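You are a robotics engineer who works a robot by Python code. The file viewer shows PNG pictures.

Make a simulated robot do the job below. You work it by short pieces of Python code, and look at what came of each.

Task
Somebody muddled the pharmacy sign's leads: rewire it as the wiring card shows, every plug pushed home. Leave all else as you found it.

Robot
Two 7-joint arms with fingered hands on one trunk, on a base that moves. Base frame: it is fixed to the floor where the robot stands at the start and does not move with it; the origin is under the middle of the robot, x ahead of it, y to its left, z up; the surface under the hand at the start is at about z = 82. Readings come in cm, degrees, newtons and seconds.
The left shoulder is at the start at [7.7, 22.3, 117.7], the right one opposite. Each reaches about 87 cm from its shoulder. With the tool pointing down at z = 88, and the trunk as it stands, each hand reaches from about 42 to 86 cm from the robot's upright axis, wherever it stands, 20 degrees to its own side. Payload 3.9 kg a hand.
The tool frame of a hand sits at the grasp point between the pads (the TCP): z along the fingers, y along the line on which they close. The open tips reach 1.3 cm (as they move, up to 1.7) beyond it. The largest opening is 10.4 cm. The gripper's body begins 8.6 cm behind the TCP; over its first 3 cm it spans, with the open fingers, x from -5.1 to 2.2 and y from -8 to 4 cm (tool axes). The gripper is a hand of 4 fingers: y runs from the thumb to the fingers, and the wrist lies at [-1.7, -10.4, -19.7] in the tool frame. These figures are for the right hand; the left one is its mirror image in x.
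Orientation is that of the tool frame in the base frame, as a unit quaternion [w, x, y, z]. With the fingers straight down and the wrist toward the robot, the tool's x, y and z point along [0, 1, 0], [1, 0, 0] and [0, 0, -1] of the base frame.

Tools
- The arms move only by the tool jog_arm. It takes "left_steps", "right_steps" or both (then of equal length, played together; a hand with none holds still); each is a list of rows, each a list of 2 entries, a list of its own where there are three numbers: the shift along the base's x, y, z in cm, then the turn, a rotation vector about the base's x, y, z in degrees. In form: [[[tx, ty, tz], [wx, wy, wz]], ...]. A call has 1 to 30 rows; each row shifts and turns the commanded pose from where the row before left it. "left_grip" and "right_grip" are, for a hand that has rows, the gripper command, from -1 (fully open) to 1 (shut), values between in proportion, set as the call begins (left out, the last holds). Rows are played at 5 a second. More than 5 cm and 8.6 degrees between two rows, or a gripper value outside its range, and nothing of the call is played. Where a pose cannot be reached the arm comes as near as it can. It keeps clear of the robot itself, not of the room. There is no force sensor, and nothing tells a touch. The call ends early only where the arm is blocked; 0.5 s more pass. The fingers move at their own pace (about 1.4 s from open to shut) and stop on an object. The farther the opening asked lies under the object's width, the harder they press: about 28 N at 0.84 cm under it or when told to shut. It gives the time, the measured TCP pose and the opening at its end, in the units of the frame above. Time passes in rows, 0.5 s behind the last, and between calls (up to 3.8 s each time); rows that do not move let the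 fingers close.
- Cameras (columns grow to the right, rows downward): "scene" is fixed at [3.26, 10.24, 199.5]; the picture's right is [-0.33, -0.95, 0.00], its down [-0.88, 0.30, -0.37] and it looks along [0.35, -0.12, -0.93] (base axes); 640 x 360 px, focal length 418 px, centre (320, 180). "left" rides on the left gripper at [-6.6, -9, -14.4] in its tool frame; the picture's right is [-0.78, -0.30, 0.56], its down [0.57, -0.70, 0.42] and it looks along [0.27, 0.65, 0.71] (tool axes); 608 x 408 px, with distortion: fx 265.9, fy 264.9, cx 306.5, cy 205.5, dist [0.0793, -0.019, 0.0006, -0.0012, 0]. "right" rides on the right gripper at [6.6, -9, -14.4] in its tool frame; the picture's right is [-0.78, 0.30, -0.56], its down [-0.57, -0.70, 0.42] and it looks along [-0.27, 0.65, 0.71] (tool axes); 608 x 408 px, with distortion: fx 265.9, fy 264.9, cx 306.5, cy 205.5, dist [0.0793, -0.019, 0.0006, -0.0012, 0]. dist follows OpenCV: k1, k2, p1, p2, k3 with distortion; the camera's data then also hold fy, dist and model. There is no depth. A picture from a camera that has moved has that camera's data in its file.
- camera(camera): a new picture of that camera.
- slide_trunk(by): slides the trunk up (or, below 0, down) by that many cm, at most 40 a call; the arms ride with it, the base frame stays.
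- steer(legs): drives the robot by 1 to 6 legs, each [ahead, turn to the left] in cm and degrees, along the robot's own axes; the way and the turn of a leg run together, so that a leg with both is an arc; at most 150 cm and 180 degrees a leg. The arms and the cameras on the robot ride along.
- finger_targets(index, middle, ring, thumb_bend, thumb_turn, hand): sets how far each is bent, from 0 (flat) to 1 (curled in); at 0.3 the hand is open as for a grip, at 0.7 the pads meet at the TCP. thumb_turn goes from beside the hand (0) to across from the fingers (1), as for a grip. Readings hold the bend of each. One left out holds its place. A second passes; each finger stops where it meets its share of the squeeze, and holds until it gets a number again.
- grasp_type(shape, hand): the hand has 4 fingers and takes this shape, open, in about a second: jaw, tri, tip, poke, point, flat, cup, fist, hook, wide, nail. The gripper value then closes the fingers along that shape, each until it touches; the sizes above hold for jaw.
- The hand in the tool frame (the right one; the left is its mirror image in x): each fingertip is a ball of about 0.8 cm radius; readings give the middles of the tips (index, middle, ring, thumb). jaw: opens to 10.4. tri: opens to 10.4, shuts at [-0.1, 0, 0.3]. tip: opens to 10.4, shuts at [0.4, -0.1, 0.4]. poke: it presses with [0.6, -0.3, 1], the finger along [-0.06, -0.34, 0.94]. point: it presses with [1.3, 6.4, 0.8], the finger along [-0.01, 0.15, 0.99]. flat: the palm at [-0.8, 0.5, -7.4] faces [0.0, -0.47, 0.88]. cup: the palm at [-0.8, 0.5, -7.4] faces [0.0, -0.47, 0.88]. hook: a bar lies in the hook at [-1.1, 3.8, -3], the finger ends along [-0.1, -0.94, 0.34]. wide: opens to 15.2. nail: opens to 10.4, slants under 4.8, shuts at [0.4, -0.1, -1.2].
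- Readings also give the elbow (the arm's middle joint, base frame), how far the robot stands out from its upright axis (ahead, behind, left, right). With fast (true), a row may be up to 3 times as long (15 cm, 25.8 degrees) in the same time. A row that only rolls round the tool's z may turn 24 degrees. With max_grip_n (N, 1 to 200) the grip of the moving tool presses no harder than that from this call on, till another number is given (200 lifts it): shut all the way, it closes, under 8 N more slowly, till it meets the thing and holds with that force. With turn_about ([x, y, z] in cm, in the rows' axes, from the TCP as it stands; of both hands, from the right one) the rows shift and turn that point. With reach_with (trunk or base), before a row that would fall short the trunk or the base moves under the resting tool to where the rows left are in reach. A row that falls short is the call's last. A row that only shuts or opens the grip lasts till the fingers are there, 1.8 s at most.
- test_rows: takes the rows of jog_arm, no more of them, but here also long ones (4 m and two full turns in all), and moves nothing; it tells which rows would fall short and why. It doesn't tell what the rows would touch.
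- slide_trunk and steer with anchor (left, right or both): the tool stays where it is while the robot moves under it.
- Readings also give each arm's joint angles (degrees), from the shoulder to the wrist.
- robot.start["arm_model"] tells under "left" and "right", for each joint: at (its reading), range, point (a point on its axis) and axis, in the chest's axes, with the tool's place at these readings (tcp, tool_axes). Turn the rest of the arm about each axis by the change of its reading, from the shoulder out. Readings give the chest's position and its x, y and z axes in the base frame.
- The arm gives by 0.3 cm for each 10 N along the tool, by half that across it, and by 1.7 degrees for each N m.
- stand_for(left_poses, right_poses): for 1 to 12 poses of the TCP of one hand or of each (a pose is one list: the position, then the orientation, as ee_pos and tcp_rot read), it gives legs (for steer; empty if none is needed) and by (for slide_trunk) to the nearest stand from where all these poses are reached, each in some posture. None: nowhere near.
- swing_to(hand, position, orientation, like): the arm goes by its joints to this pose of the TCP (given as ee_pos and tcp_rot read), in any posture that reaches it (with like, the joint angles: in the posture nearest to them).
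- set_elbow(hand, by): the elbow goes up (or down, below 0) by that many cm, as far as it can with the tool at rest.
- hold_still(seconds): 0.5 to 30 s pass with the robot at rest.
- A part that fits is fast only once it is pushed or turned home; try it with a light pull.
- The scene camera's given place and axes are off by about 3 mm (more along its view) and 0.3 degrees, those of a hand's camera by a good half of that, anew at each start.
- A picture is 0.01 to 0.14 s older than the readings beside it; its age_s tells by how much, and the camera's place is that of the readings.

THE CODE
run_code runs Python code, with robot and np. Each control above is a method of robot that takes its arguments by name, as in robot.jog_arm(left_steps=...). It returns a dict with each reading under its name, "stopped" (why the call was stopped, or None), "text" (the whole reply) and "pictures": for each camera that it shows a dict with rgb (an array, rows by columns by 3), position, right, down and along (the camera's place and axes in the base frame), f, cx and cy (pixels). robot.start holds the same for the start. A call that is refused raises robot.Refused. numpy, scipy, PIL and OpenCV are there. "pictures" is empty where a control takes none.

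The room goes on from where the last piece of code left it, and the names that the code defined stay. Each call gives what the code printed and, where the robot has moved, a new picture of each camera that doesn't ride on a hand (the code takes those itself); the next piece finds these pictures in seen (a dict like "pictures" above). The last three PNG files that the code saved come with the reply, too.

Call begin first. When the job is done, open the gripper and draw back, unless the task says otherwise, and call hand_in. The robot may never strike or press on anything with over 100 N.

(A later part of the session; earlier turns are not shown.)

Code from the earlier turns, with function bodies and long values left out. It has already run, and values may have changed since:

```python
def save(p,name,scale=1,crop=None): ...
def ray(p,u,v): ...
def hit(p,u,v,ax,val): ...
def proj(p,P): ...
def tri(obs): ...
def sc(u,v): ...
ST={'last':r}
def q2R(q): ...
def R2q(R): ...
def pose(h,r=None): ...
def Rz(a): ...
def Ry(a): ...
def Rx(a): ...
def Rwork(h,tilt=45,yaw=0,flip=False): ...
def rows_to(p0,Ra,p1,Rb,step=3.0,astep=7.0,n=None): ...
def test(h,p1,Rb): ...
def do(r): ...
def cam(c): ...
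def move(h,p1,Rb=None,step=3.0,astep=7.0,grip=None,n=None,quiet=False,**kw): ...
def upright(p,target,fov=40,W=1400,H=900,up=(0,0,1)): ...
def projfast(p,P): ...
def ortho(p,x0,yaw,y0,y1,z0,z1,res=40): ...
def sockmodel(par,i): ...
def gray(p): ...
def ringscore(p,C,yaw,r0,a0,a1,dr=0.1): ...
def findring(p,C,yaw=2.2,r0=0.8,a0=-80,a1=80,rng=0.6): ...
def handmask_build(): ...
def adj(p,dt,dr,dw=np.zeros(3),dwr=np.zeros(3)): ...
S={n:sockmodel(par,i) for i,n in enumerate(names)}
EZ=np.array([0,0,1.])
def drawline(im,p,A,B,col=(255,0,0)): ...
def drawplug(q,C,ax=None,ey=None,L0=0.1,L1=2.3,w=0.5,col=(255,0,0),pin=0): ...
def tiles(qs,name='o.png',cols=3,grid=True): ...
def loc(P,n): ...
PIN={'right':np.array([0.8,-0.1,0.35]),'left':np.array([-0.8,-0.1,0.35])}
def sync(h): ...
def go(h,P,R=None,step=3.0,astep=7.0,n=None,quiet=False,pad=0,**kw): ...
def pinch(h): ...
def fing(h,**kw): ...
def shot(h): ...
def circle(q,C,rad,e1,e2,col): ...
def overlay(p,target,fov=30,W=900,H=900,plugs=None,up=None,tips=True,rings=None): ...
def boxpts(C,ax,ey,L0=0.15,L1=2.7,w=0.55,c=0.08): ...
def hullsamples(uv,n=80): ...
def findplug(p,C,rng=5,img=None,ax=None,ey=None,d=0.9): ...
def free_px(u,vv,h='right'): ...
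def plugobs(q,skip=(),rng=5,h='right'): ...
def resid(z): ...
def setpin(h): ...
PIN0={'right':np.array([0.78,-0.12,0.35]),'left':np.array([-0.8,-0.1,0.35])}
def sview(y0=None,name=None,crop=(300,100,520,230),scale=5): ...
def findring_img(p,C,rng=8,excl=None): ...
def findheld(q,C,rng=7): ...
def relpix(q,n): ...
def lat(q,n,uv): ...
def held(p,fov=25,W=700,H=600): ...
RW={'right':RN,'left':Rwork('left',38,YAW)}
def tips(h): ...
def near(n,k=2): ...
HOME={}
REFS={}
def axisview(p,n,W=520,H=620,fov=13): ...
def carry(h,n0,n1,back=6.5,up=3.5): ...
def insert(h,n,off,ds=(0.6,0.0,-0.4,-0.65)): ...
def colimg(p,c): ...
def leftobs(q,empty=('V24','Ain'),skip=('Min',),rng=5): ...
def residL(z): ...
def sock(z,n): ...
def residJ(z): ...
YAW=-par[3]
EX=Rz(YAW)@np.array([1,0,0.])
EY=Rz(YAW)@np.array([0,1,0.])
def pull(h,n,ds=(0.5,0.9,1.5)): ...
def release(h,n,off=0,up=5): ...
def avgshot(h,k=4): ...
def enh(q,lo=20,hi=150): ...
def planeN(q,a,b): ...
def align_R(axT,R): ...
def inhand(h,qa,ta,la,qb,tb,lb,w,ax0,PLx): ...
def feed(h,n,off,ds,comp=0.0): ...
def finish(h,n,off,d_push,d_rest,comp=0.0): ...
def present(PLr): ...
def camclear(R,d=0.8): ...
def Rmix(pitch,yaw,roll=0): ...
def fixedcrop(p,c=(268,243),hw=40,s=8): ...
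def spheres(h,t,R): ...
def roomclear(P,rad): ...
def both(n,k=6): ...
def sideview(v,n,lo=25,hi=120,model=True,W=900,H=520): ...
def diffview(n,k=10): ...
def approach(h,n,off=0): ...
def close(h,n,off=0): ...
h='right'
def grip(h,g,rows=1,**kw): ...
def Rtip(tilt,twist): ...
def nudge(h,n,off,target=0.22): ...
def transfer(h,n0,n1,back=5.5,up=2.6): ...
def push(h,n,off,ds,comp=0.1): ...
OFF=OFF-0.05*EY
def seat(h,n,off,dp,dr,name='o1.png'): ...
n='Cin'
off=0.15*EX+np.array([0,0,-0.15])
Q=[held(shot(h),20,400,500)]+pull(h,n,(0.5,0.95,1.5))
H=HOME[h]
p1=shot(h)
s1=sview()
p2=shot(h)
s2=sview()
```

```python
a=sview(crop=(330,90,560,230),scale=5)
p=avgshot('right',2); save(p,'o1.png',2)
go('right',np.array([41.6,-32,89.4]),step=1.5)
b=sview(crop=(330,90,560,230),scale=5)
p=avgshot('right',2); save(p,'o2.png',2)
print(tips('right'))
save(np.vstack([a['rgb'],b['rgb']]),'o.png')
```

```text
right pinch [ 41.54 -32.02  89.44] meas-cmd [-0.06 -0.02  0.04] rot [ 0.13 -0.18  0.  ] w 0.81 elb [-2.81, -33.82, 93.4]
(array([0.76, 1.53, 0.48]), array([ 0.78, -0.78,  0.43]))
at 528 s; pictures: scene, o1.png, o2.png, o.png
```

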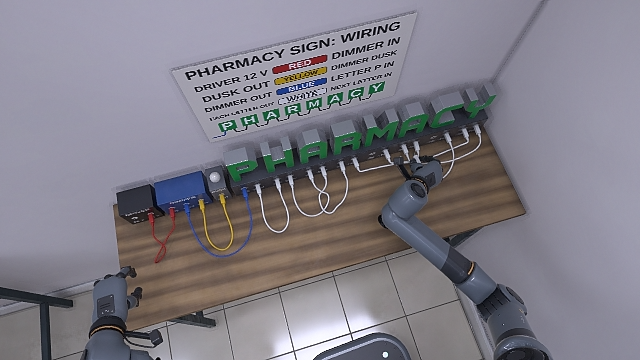

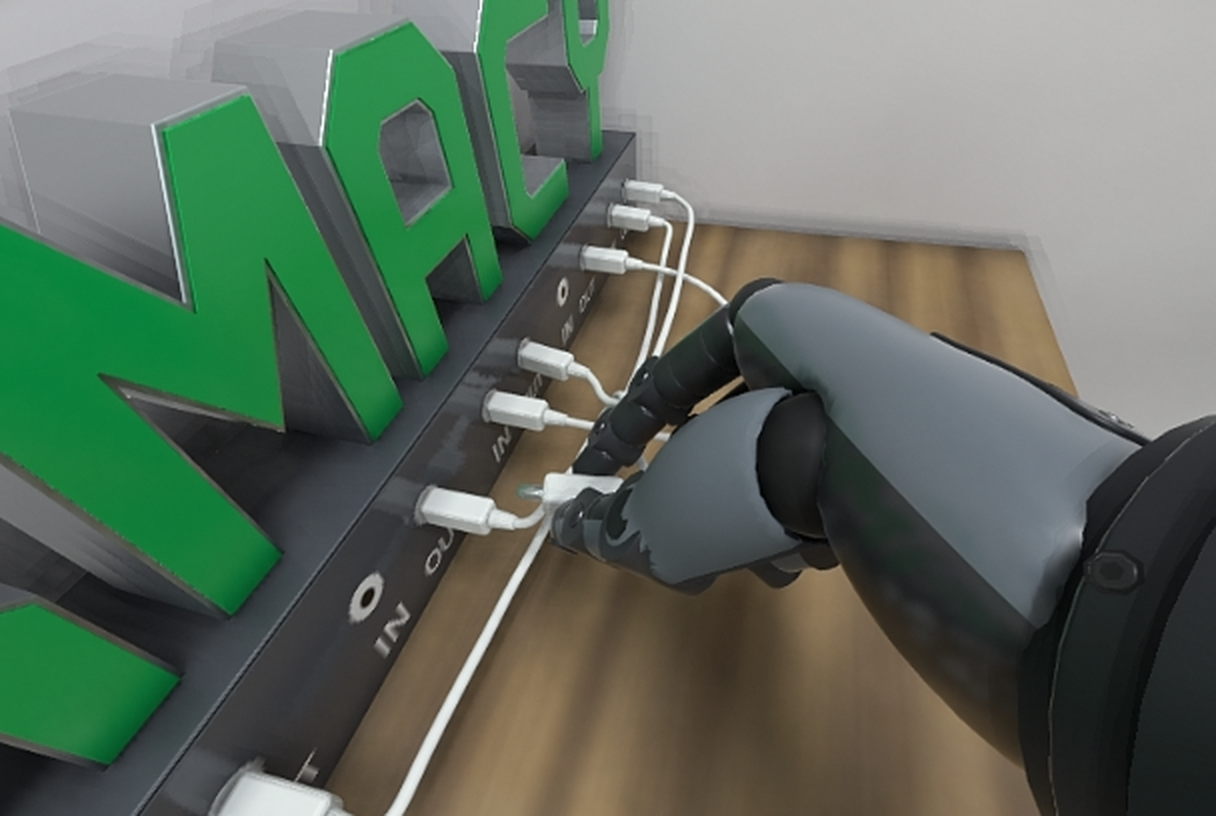

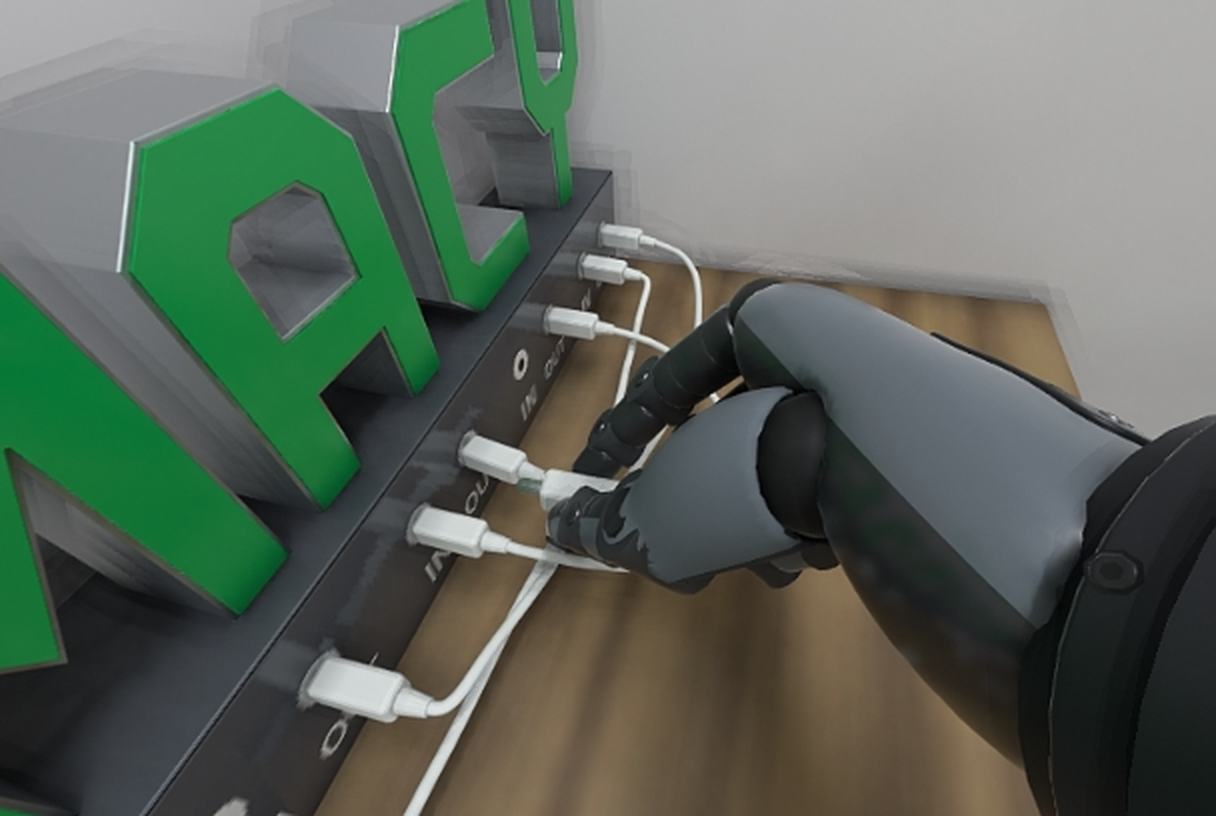

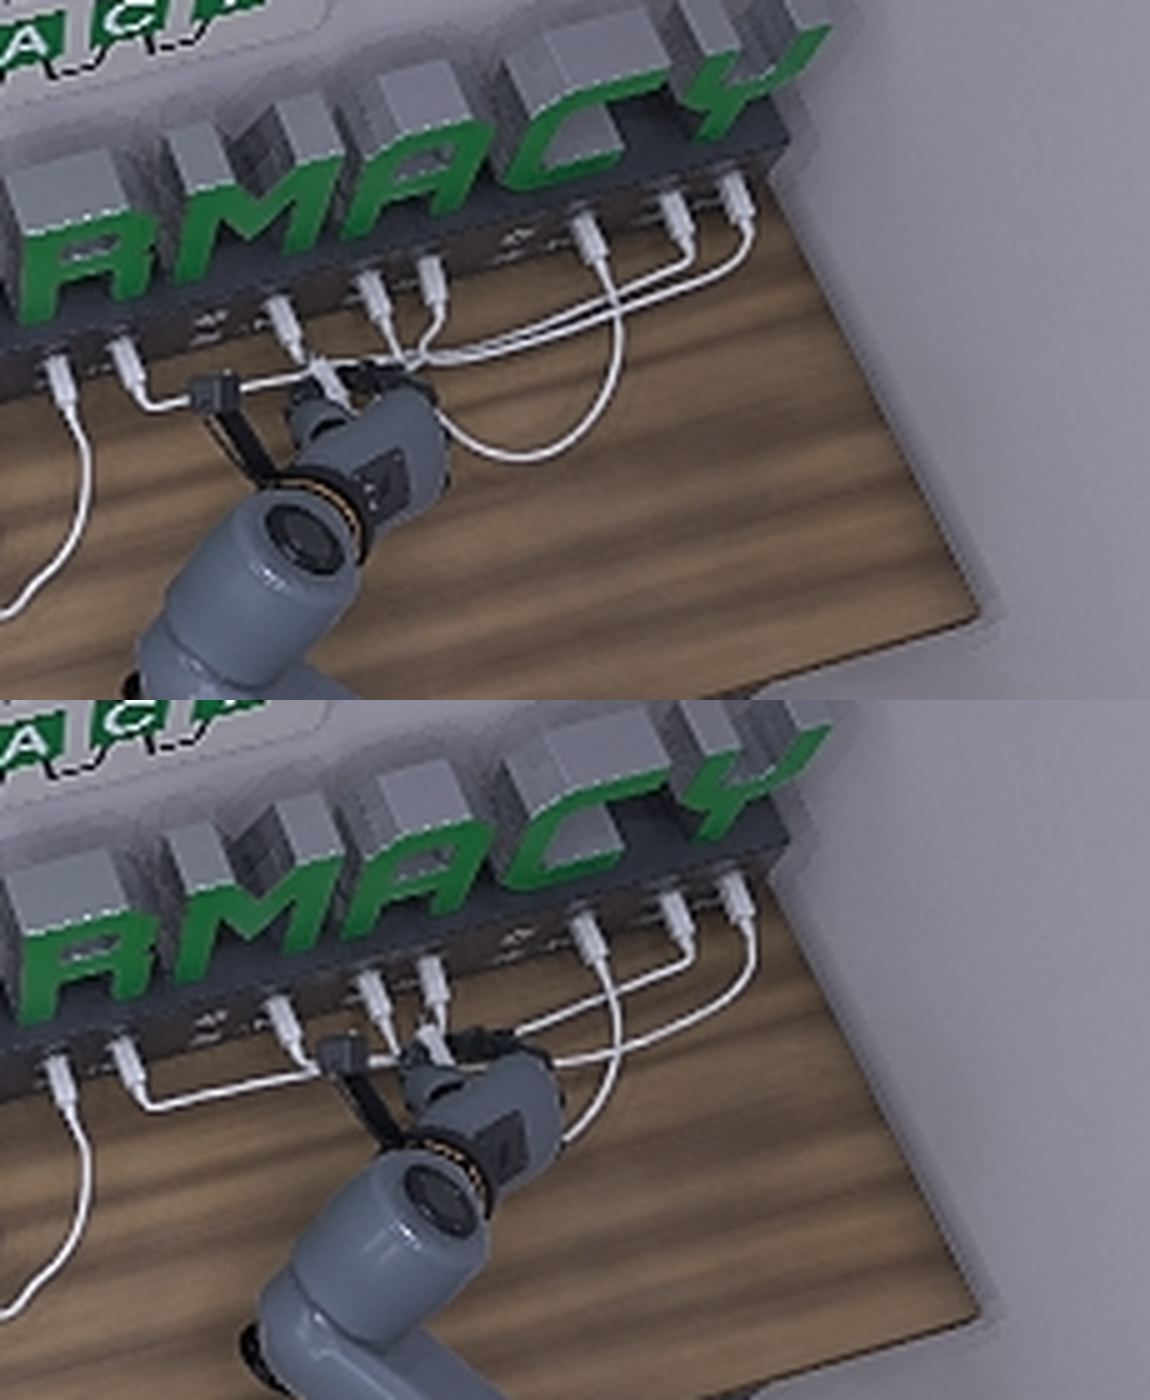

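```python
h='right'
go(h,np.array([41.3,-39.5,89.4]),step=1.5)
go(h,S['Cin']-3.0*EX+[0,0.7,1.0],step=1.0)
p=avgshot(h,2); save(p,'o1.png',2)
b=sview(crop=(330,90,560,230),scale=5); save(b,'o.png')
print(ST['last'][h+'_fingertips'], {k:v for k,v in ST['last'].items() if 'bend' in k or 'finger' in k})
```

```text
right pinch [ 41.34 -39.4   89.39] meas-cmd [ 0.04  0.1  -0.01] rot [ 0.24 -0.18  0.04] w 0.8 elb [-4.88, -36.88, 94.37]
right pinch [ 44.66 -40.34  87.61] meas-cmd [-0.05 -0.06 -0.02] rot [ 0.14  0.04 -0.  ] w 0.8 elb [-2.14, -36.45, 95.33]
[[0.76, 1.53, 0.48], [-1.08, -0.7, -5.65], [-3.07, -0.93, -6.17], [0.91, -0.84, 0.41]] {'left_bend': [0.61, 1.0, 1.0, 0.65, 0.95], 'left_fingertips': [[-0.91, 1.89, 0.4], [1.13, -0.63, -5.61], [3.05, -0.95, -6.06], [-0.93, -1.91, 0.46]], 'right_bend': [0.63, 1.0, 1.0, 0.7, 0.96], 'right_fingertips': [[0.76, 1.53, 0.48], [-1.08, -0.7, -5.65], [-3.07, -0.93, -6.17], [0.91, -0.84, 0.41]]}
at 531 s; pictures: scene, o1.png, o.png
```

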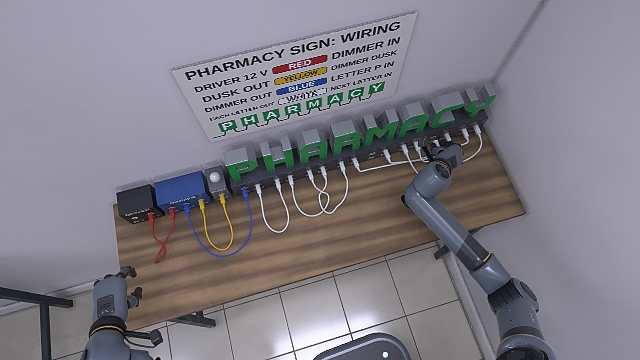

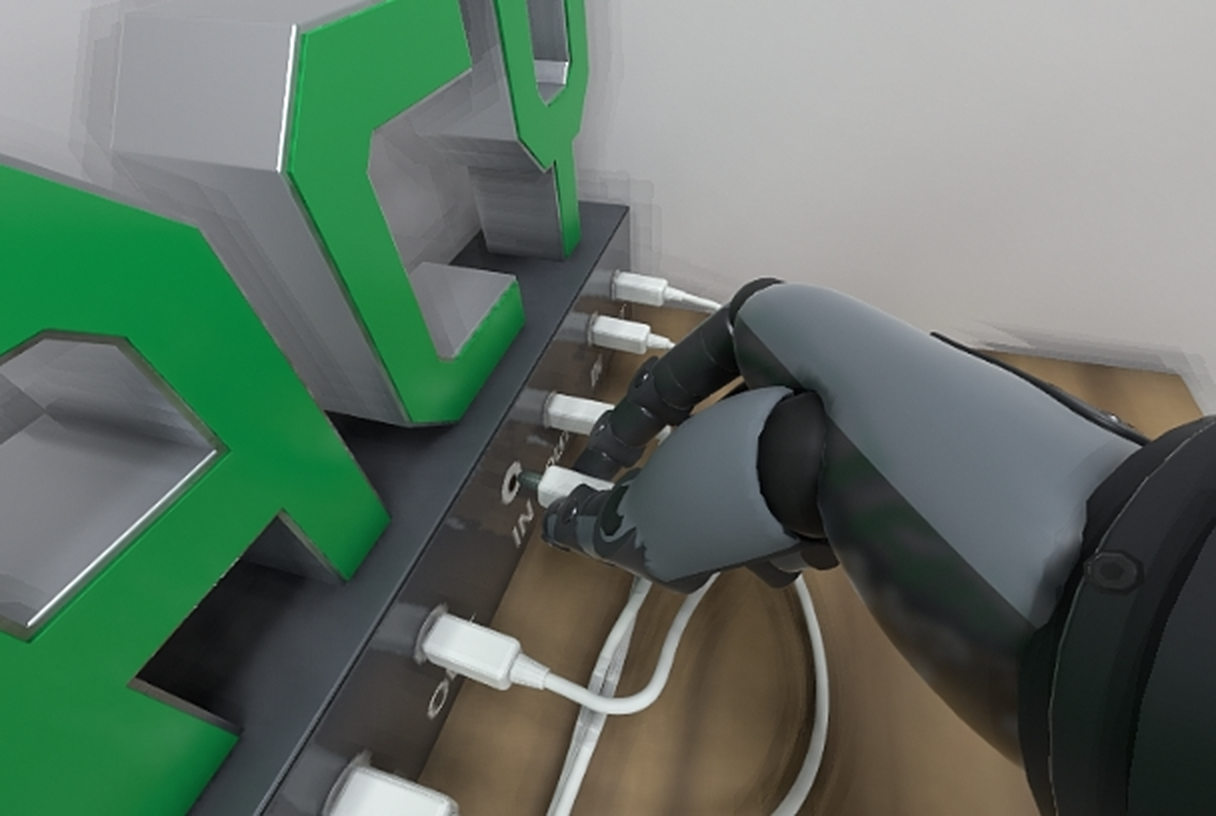

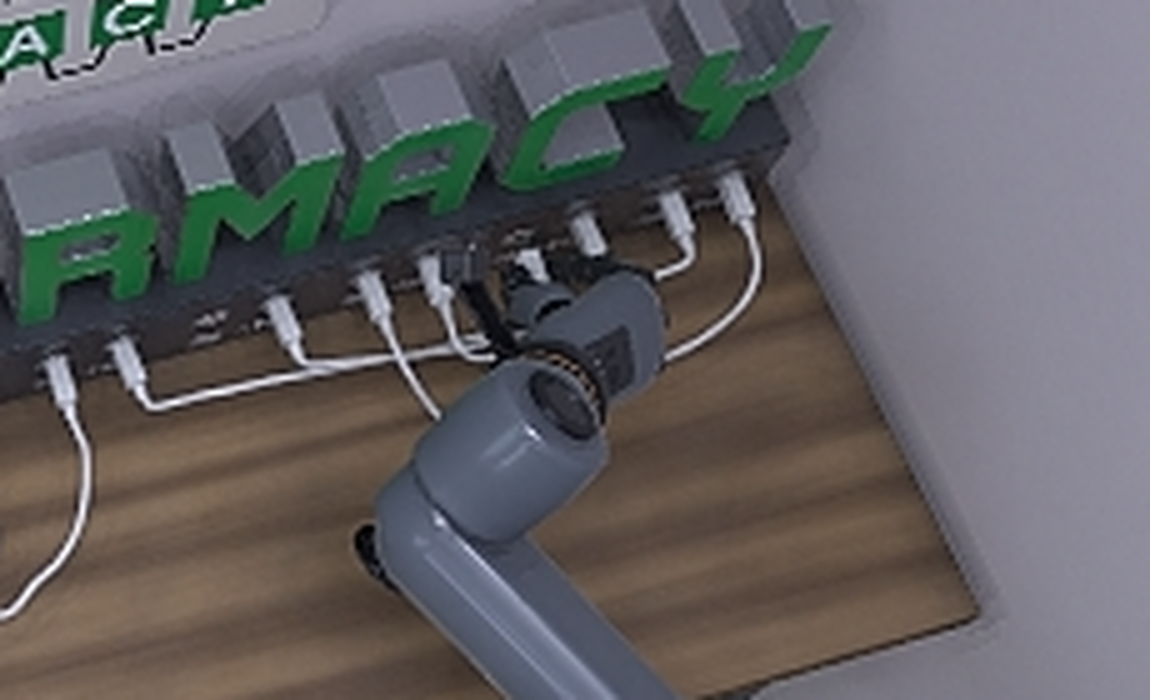

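```python
R30=Rwork(h,30,YAW)
print(np.round(RW[h],2), np.round(R30,2))
go(h,S['Cin']-3.1*EX+[0,0.5,-0.8],R30,step=0.5,astep=3)
p=avgshot(h,2); a=upright(p,pinch(h),50,700,600,up=EX); print(tips(h))
go(h,S['Cin']-3.1*EX+[0,0.5,-2.2],R30,step=0.4)
p=avgshot(h,2); b=upright(p,pinch(h),50,700,600,up=EX); print(tips(h))
tiles([a,b],cols=2)
save(sview(crop=(330,90,560,230),scale=5),'o1.png')
```

```text
[[ 0.79 -0.05  0.61]
 [-0.04 -1.   -0.03]
 [ 0.62  0.   -0.79]] [[ 0.86 -0.05  0.5 ]
 [-0.04 -1.   -0.02]
 [ 0.5   0.   -0.87]]
right pinch [ 44.44 -40.39  85.87] meas-cmd [-0.18  0.08  0.04] rot [ 0.1  -0.38 -0.19] w 0.8 elb [-0.63, -35.81, 95.73]
(array([0.76, 1.53, 0.48]), array([ 0.91, -0.84,  0.41]))
right pinch [ 44.55 -40.5   84.5 ] meas-cmd [-0.07 -0.03  0.07] rot [ 0.44  0.08 -0.1 ] w 0.8 elb [-0.6, -35.32, 95.47]
(array([0.76, 1.53, 0.48]), array([ 0.91, -0.84,  0.41]))
at 533 s; pictures: scene, o.png, o1.png
```

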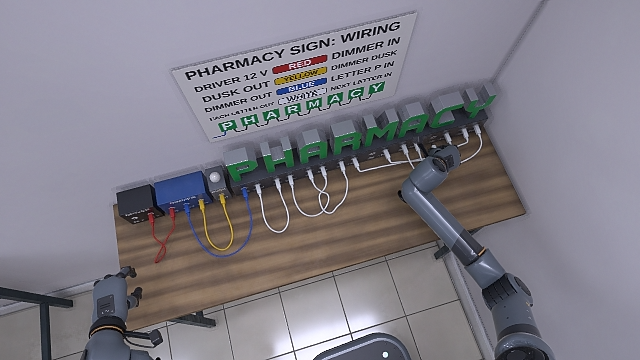

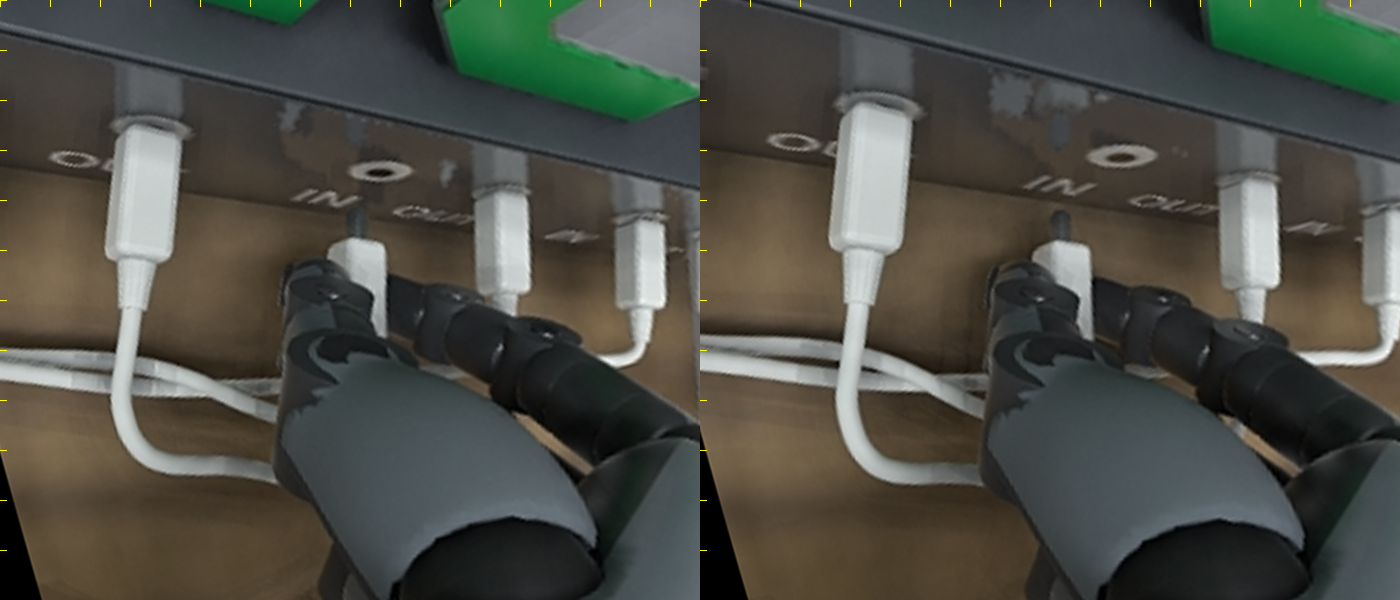

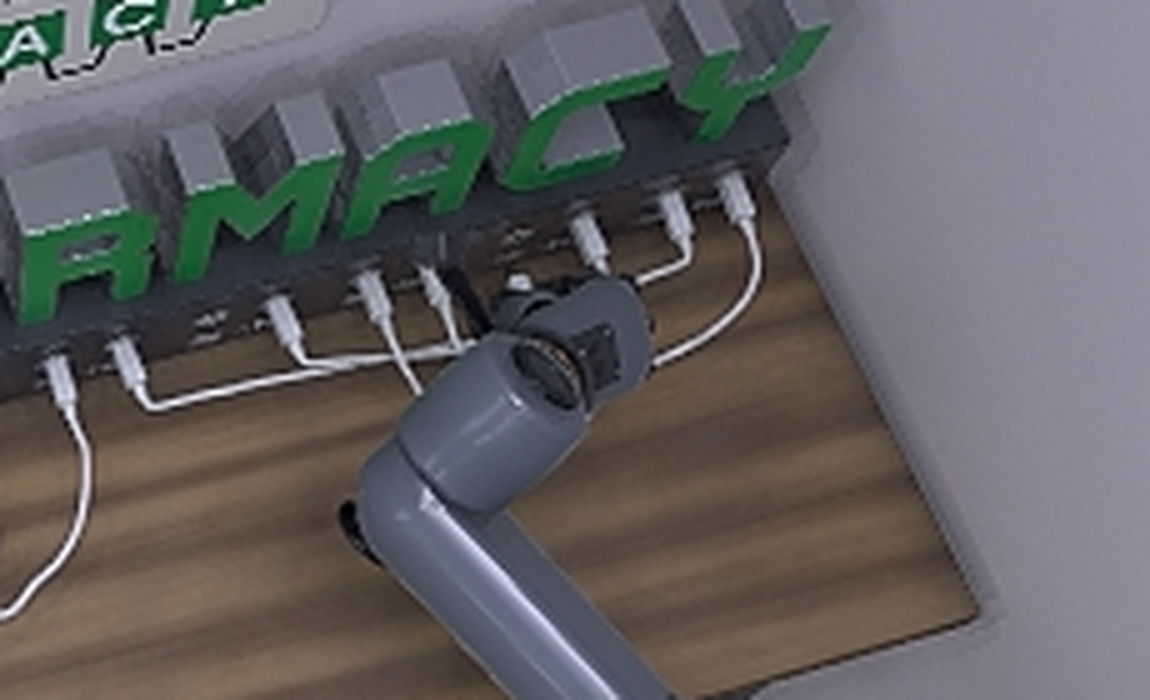

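```python
go(h,S['Cin']-2.9*EX+[0,0.5,-3.0],R30,step=0.3)
print(tips(h))
fing(h,index=0.60,thumb_bend=0.64)
p=avgshot(h,2); a=upright(p,pinch(h),50,700,600,up=EX)
P=pinch(h); go(h,P+[0,0,5],step=1.0)
PIN[h]=PIN0[h].copy()
go(h,P+[-8,0,9],RW[h],step=2)
p=avgshot(h,2); b=upright(p,P+[0,3,0],60,700,600,up=EX)
tiles([a,b],cols=2)
save(sview(crop=(330,90,560,230),scale=5),'o1.png')
```

```text
right pinch [ 44.58 -40.57  83.62] meas-cmd [-0.24 -0.09 -0.  ] rot [ 0.3   0.09 -0.02] w 0.8 elb [-0.95, -35.53, 95.67]
(array([0.76, 1.53, 0.48]), array([ 0.91, -0.84,  0.41]))
right idx [0.94 2.09 0.41] thb [ 0.77 -1.83  0.47] gap 2.32 bend [0.59, 1.0, 1.0, 0.64, 0.95] w 2.38
right pinch [ 44.73 -40.48  88.65] meas-cmd [-0.09  0.01  0.02] rot [0.41 0.08 0.01] w 2.33 elb [0.07, -36.17, 96.57]
right pinch [ 36.72 -40.53  92.5 ] meas-cmd [-0.09 -0.05 -0.13] rot [ 0.14 -0.07  0.  ] w 2.33 elb [-8.05, -38.62, 94.36]
at 538 s; pictures: scene, o.png, o1.png
```

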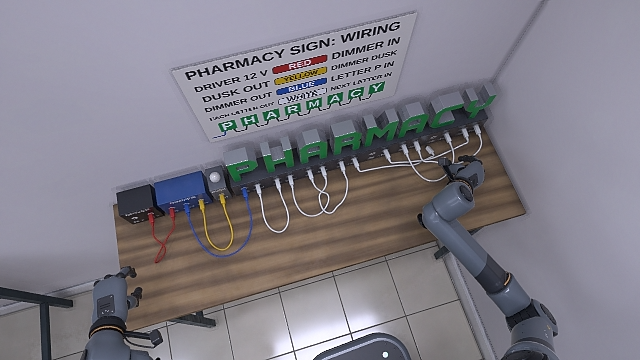

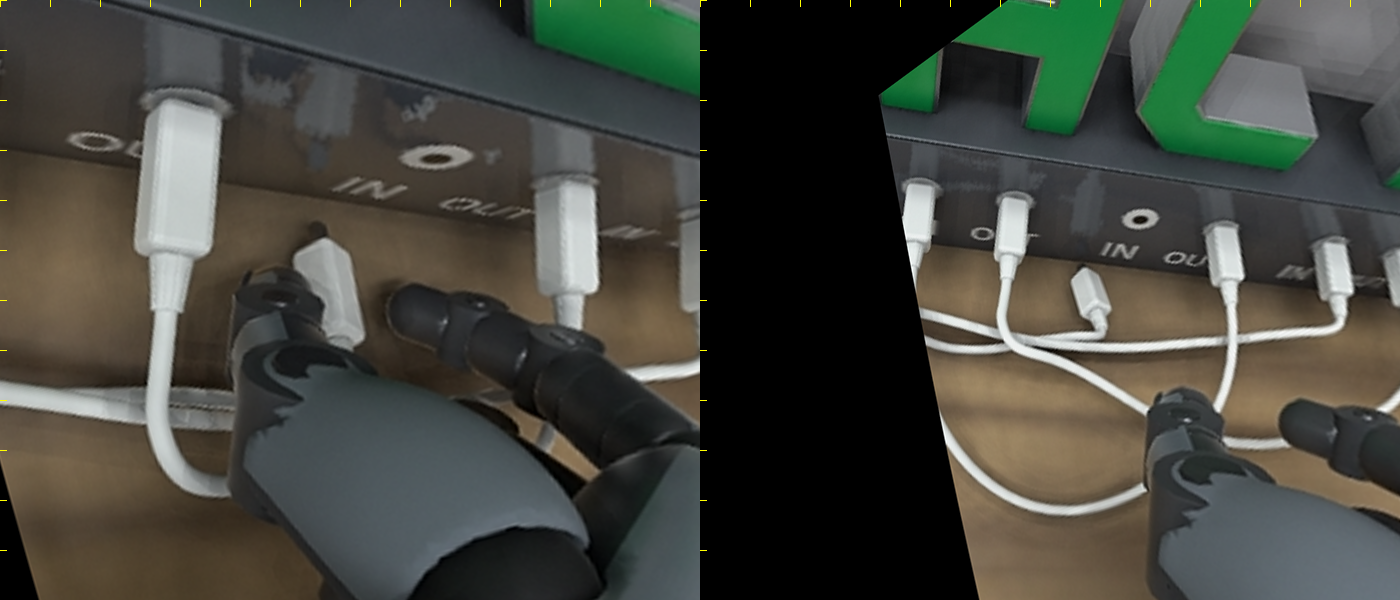

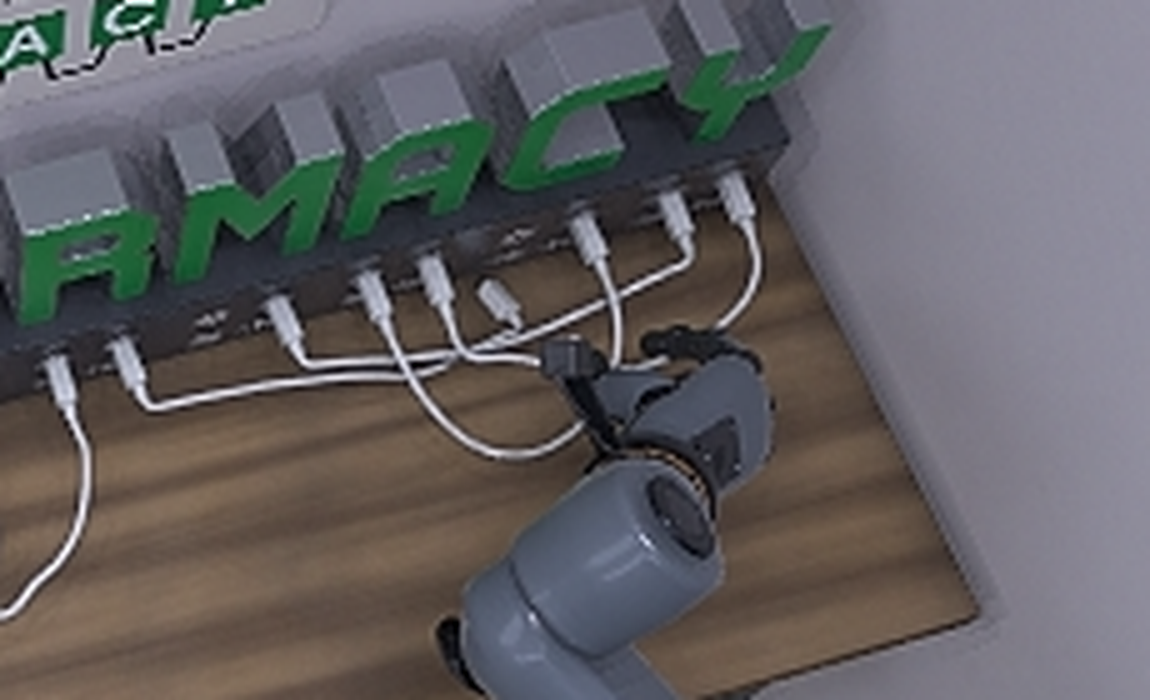

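```python
Q=[]
for y in (-37,-28):
    go(h,[33,y,92.5],RW[h],step=3,quiet=True)
    p=avgshot(h,3); Q.append(p)
a=upright(Q[0],[43,-34,84],55,1400,600,up=EZ); b=upright(Q[1],[43,-27,84],75,1400,600,up=EZ)
save(np.vstack([a['rgb'],b['rgb']]),'o.png')
sc=sview(crop=(330,90,560,230),scale=5); save(sc,'o1.png')
```

```text
at 540 s; pictures: scene, o.png, o1.png
```

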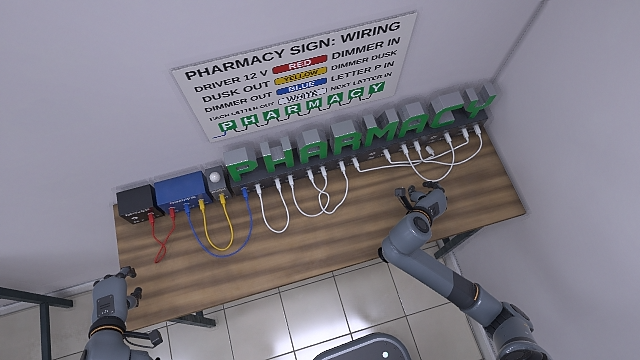

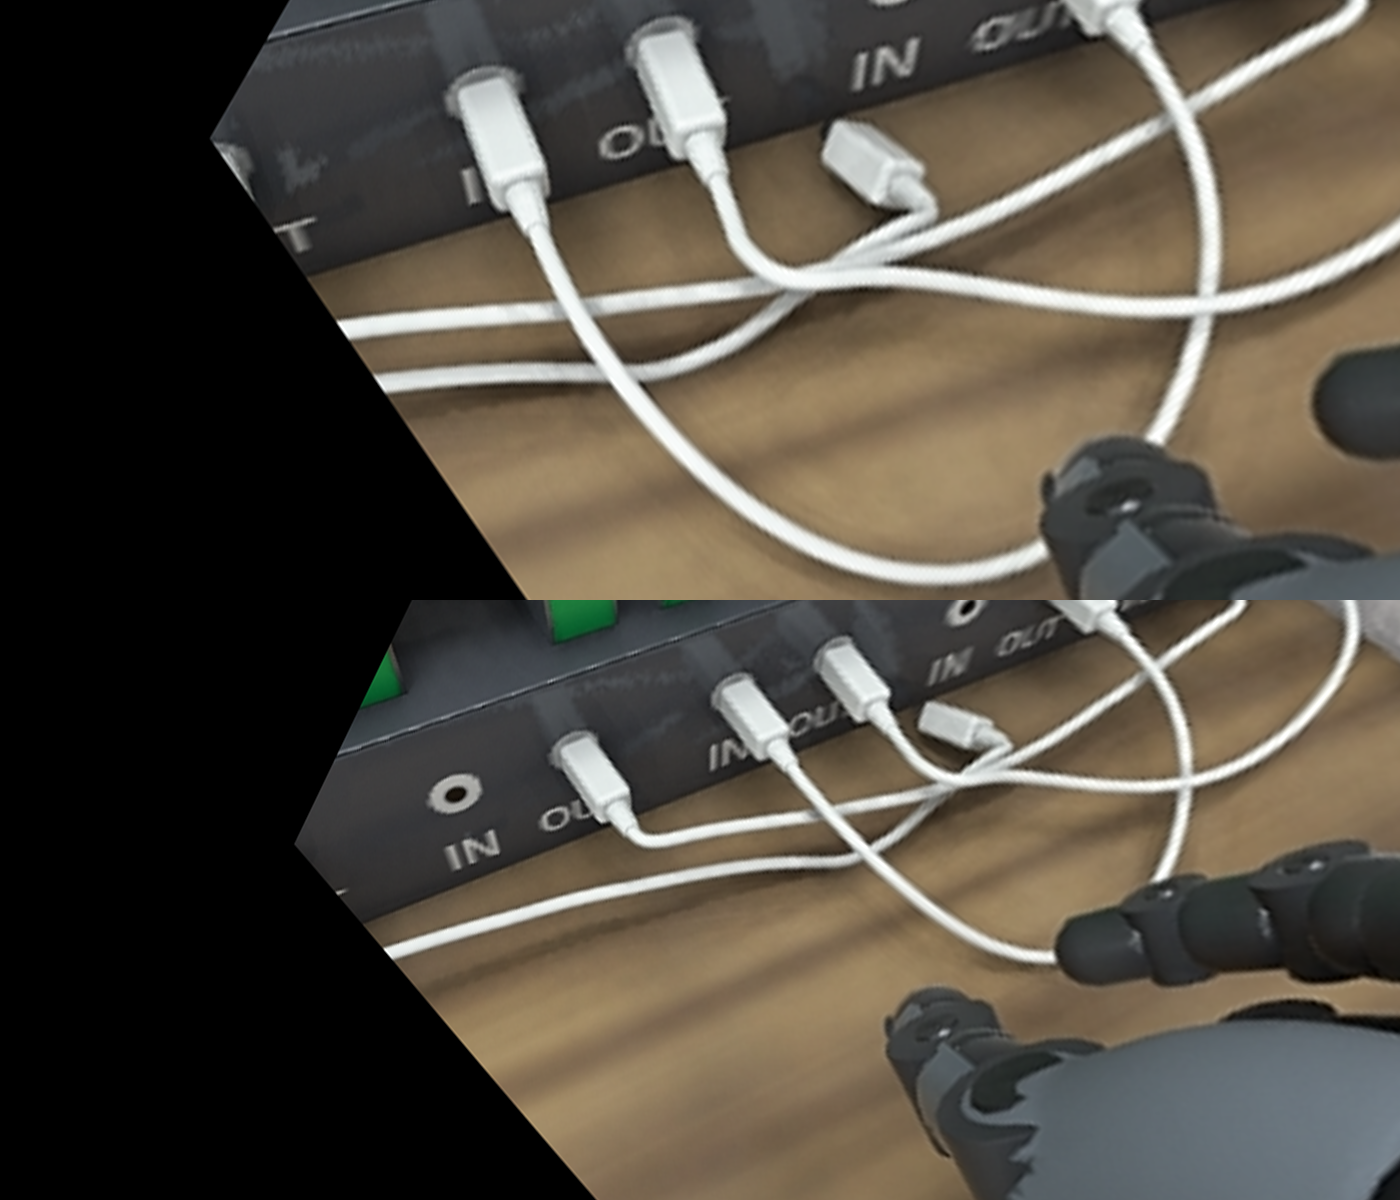

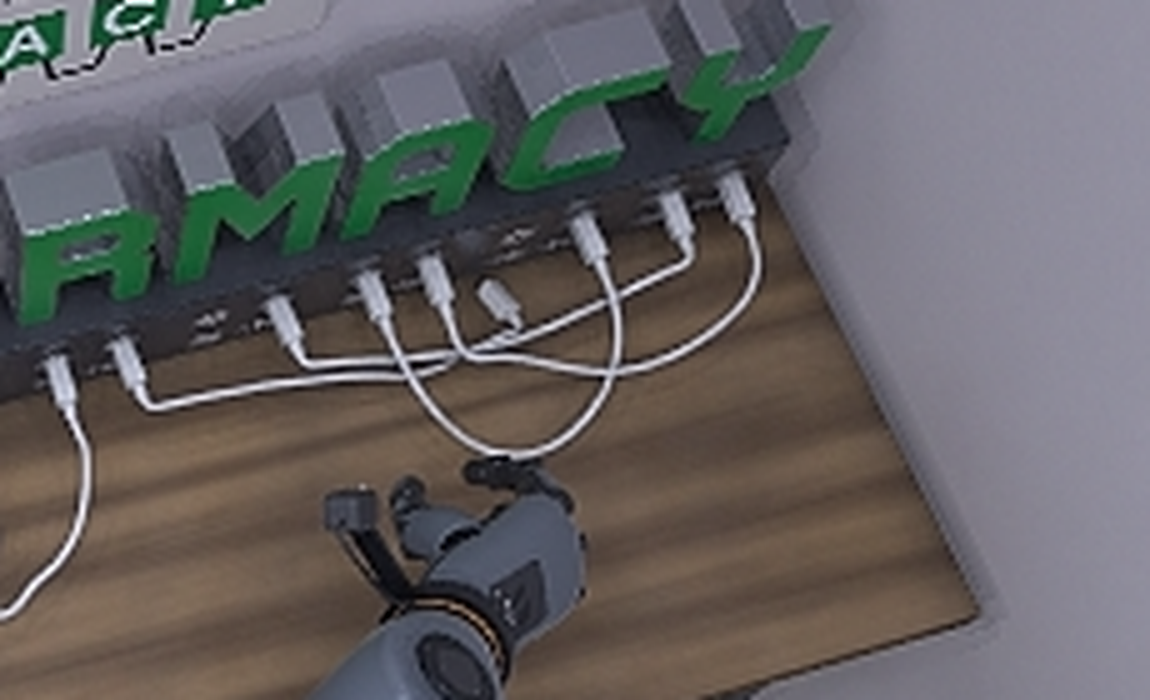

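```python
r=do(robot.grasp_type(shape='poke',hand='right')); print(r['right_fingertips'],r['right_bend'])
PIN[h]=np.array(r['right_fingertips'][0],float)
R27=Rwork(h,27,YAW)
P0=S['Min']-2.4*EX+1.0*EY
go(h,P0+[-4,0,5],R27,step=2)
go(h,P0+[0,0,1],step=1.5)
p=avgshot(h,2); a=upright(p,pinch(h),60,700,600,up=EX)
go(h,P0+[0,0,-2.2],step=0.7)
p=avgshot(h,2); b=upright(p,pinch(h),60,700,600,up=EX)
tiles([a,b],cols=2)
save(sview(crop=(300,90,530,230),scale=5),'o1.png')
```

```text
[[0.57, -0.6, 0.07], [-1.06, -0.35, -4.15], [-3.02, -0.7, -5.01], [1.79, 0.21, -3.38]] [0.73, 0.9, 0.93, 1.0, 0.85]
right pinch [ 42.31 -20.37  91.63] meas-cmd [-0.03  0.07  0.  ] rot [ 0.11 -0.07 -0.06] w 0.0 elb [4.33, -27.39, 95.82]
right pinch [ 46.24 -20.41  87.73] meas-cmd [-0.1   0.03  0.11] rot [ 0.25 -0.08 -0.14] w 0.0 elb [5.67, -25.82, 96.74]
right pinch [ 46.3  -20.4   84.51] meas-cmd [-0.04  0.04  0.09] rot [ 0.25 -0.08 -0.14] w 0.0 elb [4.92, -25.26, 95.97]
at 546 s; pictures: scene, o.png, o1.png
```

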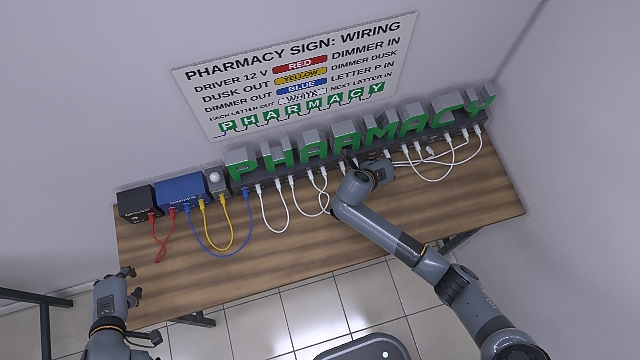

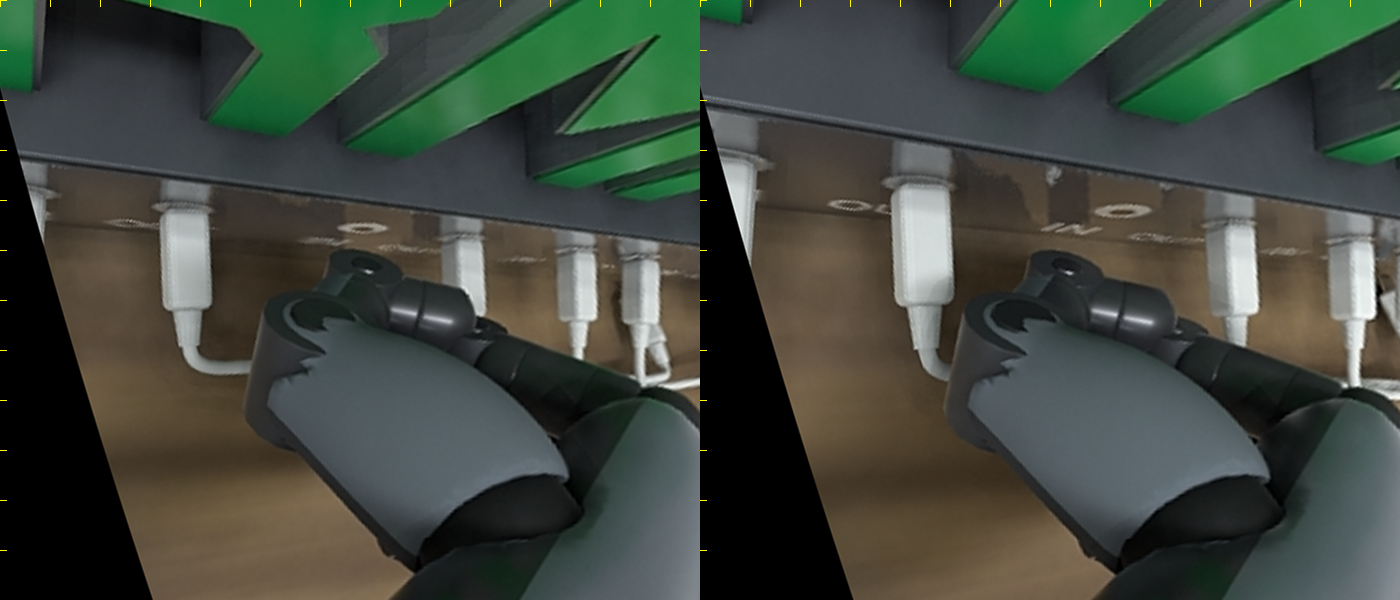

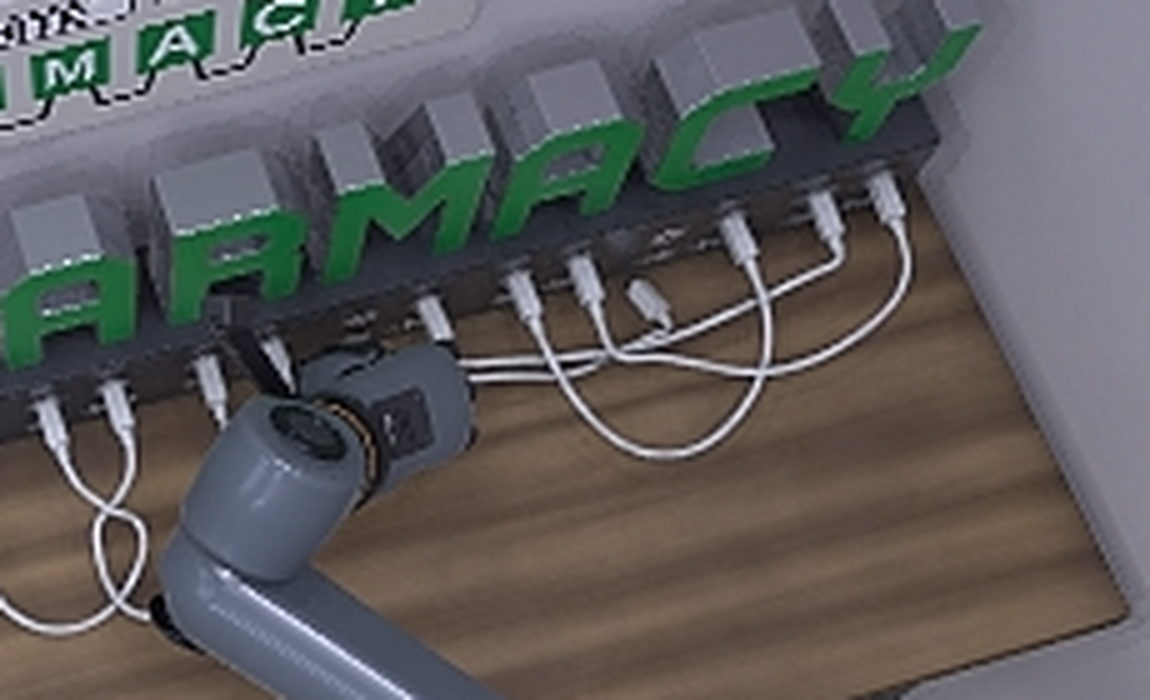

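```python
go(h,P0+[0,0,-3.0],step=0.4,quiet=True)
R15=Rwork(h,15,YAW)
go(h,P0+[-3.5,0.3,-3.1],R15,step=0.8,astep=3)
a=sview(crop=(300,120,530,230),scale=5)
go(h,P0+[-7,1.0,-3.4],R15,step=0.8,astep=3)
b=sview(crop=(300,120,530,230),scale=5)
save(np.vstack([a['rgb'],b['rgb']]),'o1.png')
p=avgshot(h,2); save(p,'o.png',2)
```

```text
right pinch [ 42.75 -20.16  83.58] meas-cmd [-0.09 -0.02  0.06] rot [ 0.39  0.04 -0.09] w 0.0 elb [5.19, -24.86, 96.28]
right pinch [ 39.26 -19.54  83.25] meas-cmd [-0.08 -0.1   0.03] rot [ 0.39  0.04 -0.09] w 0.0 elb [2.93, -25.35, 94.66]
at 552 s; pictures: scene, o1.png, o.png
```

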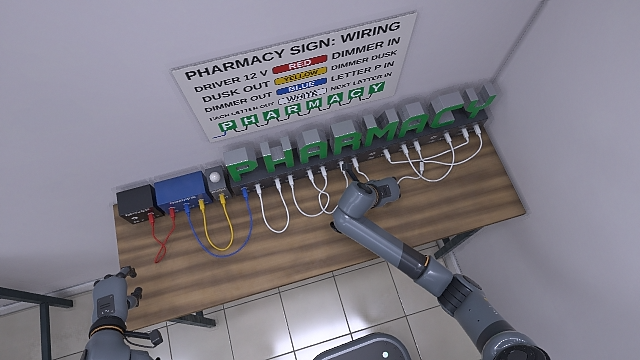

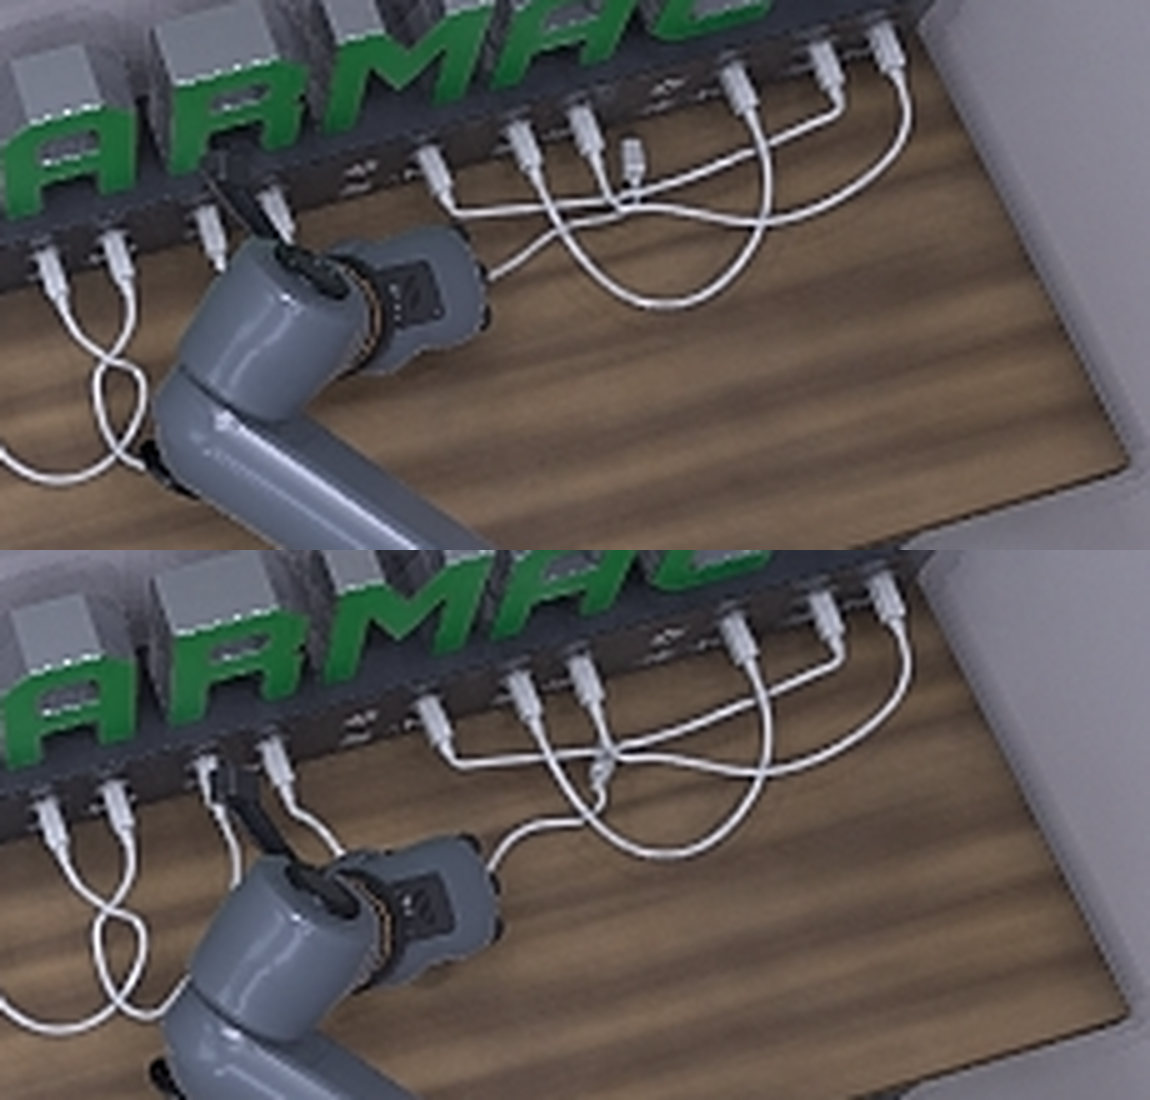

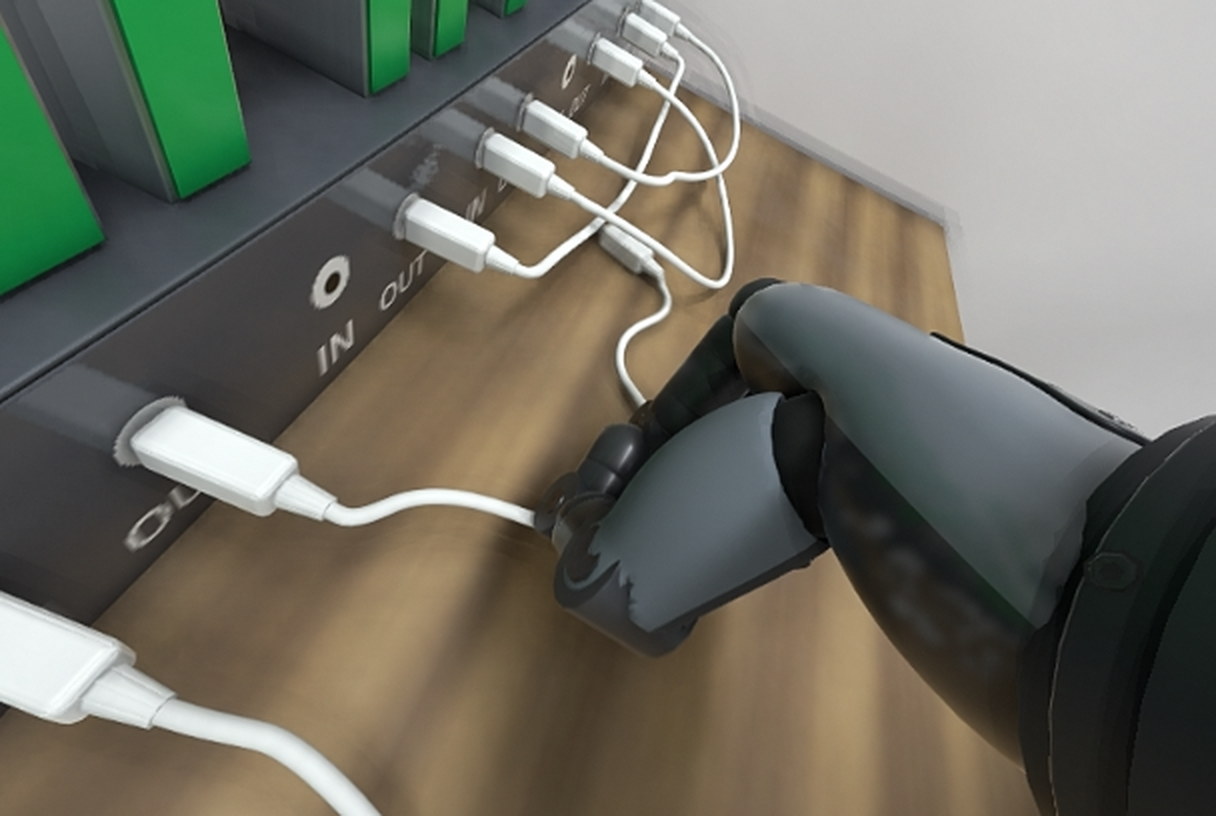

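```python
R5=Rwork(h,5,YAW)
go(h,[37.5,-16.5,83.1],R5,step=0.8,astep=3)
a=sview(crop=(300,120,530,230),scale=5)
go(h,[33.5,-15.0,83.0],R5,step=0.8,astep=3)
b=sview(crop=(300,120,530,230),scale=5)
save(np.vstack([a['rgb'],b['rgb']]),'o1.png')
p=avgshot(h,2); save(p,'o.png',2)
```

```text
right pinch [ 37.54 -16.44  83.22] meas-cmd [0.04 0.06 0.12] rot [ 0.36 -0.05 -0.1 ] w 0.0 elb [2.17, -17.81, 94.29]
!! ["right hand out of reach, approached as far as the arm can: row 5 (row 5: the arm would meet the robot's body; short by 0.4 cm and 0.0 degrees)"]
right pinch [ 34.36 -15.36  83.15] meas-cmd [ 0.86 -0.36  0.15] rot [ 0.24 -0.28 -0.22] w 0.0 elb [-0.69, -15.25, 92.97]
at 555 s; pictures: scene, o1.png, o.png
```

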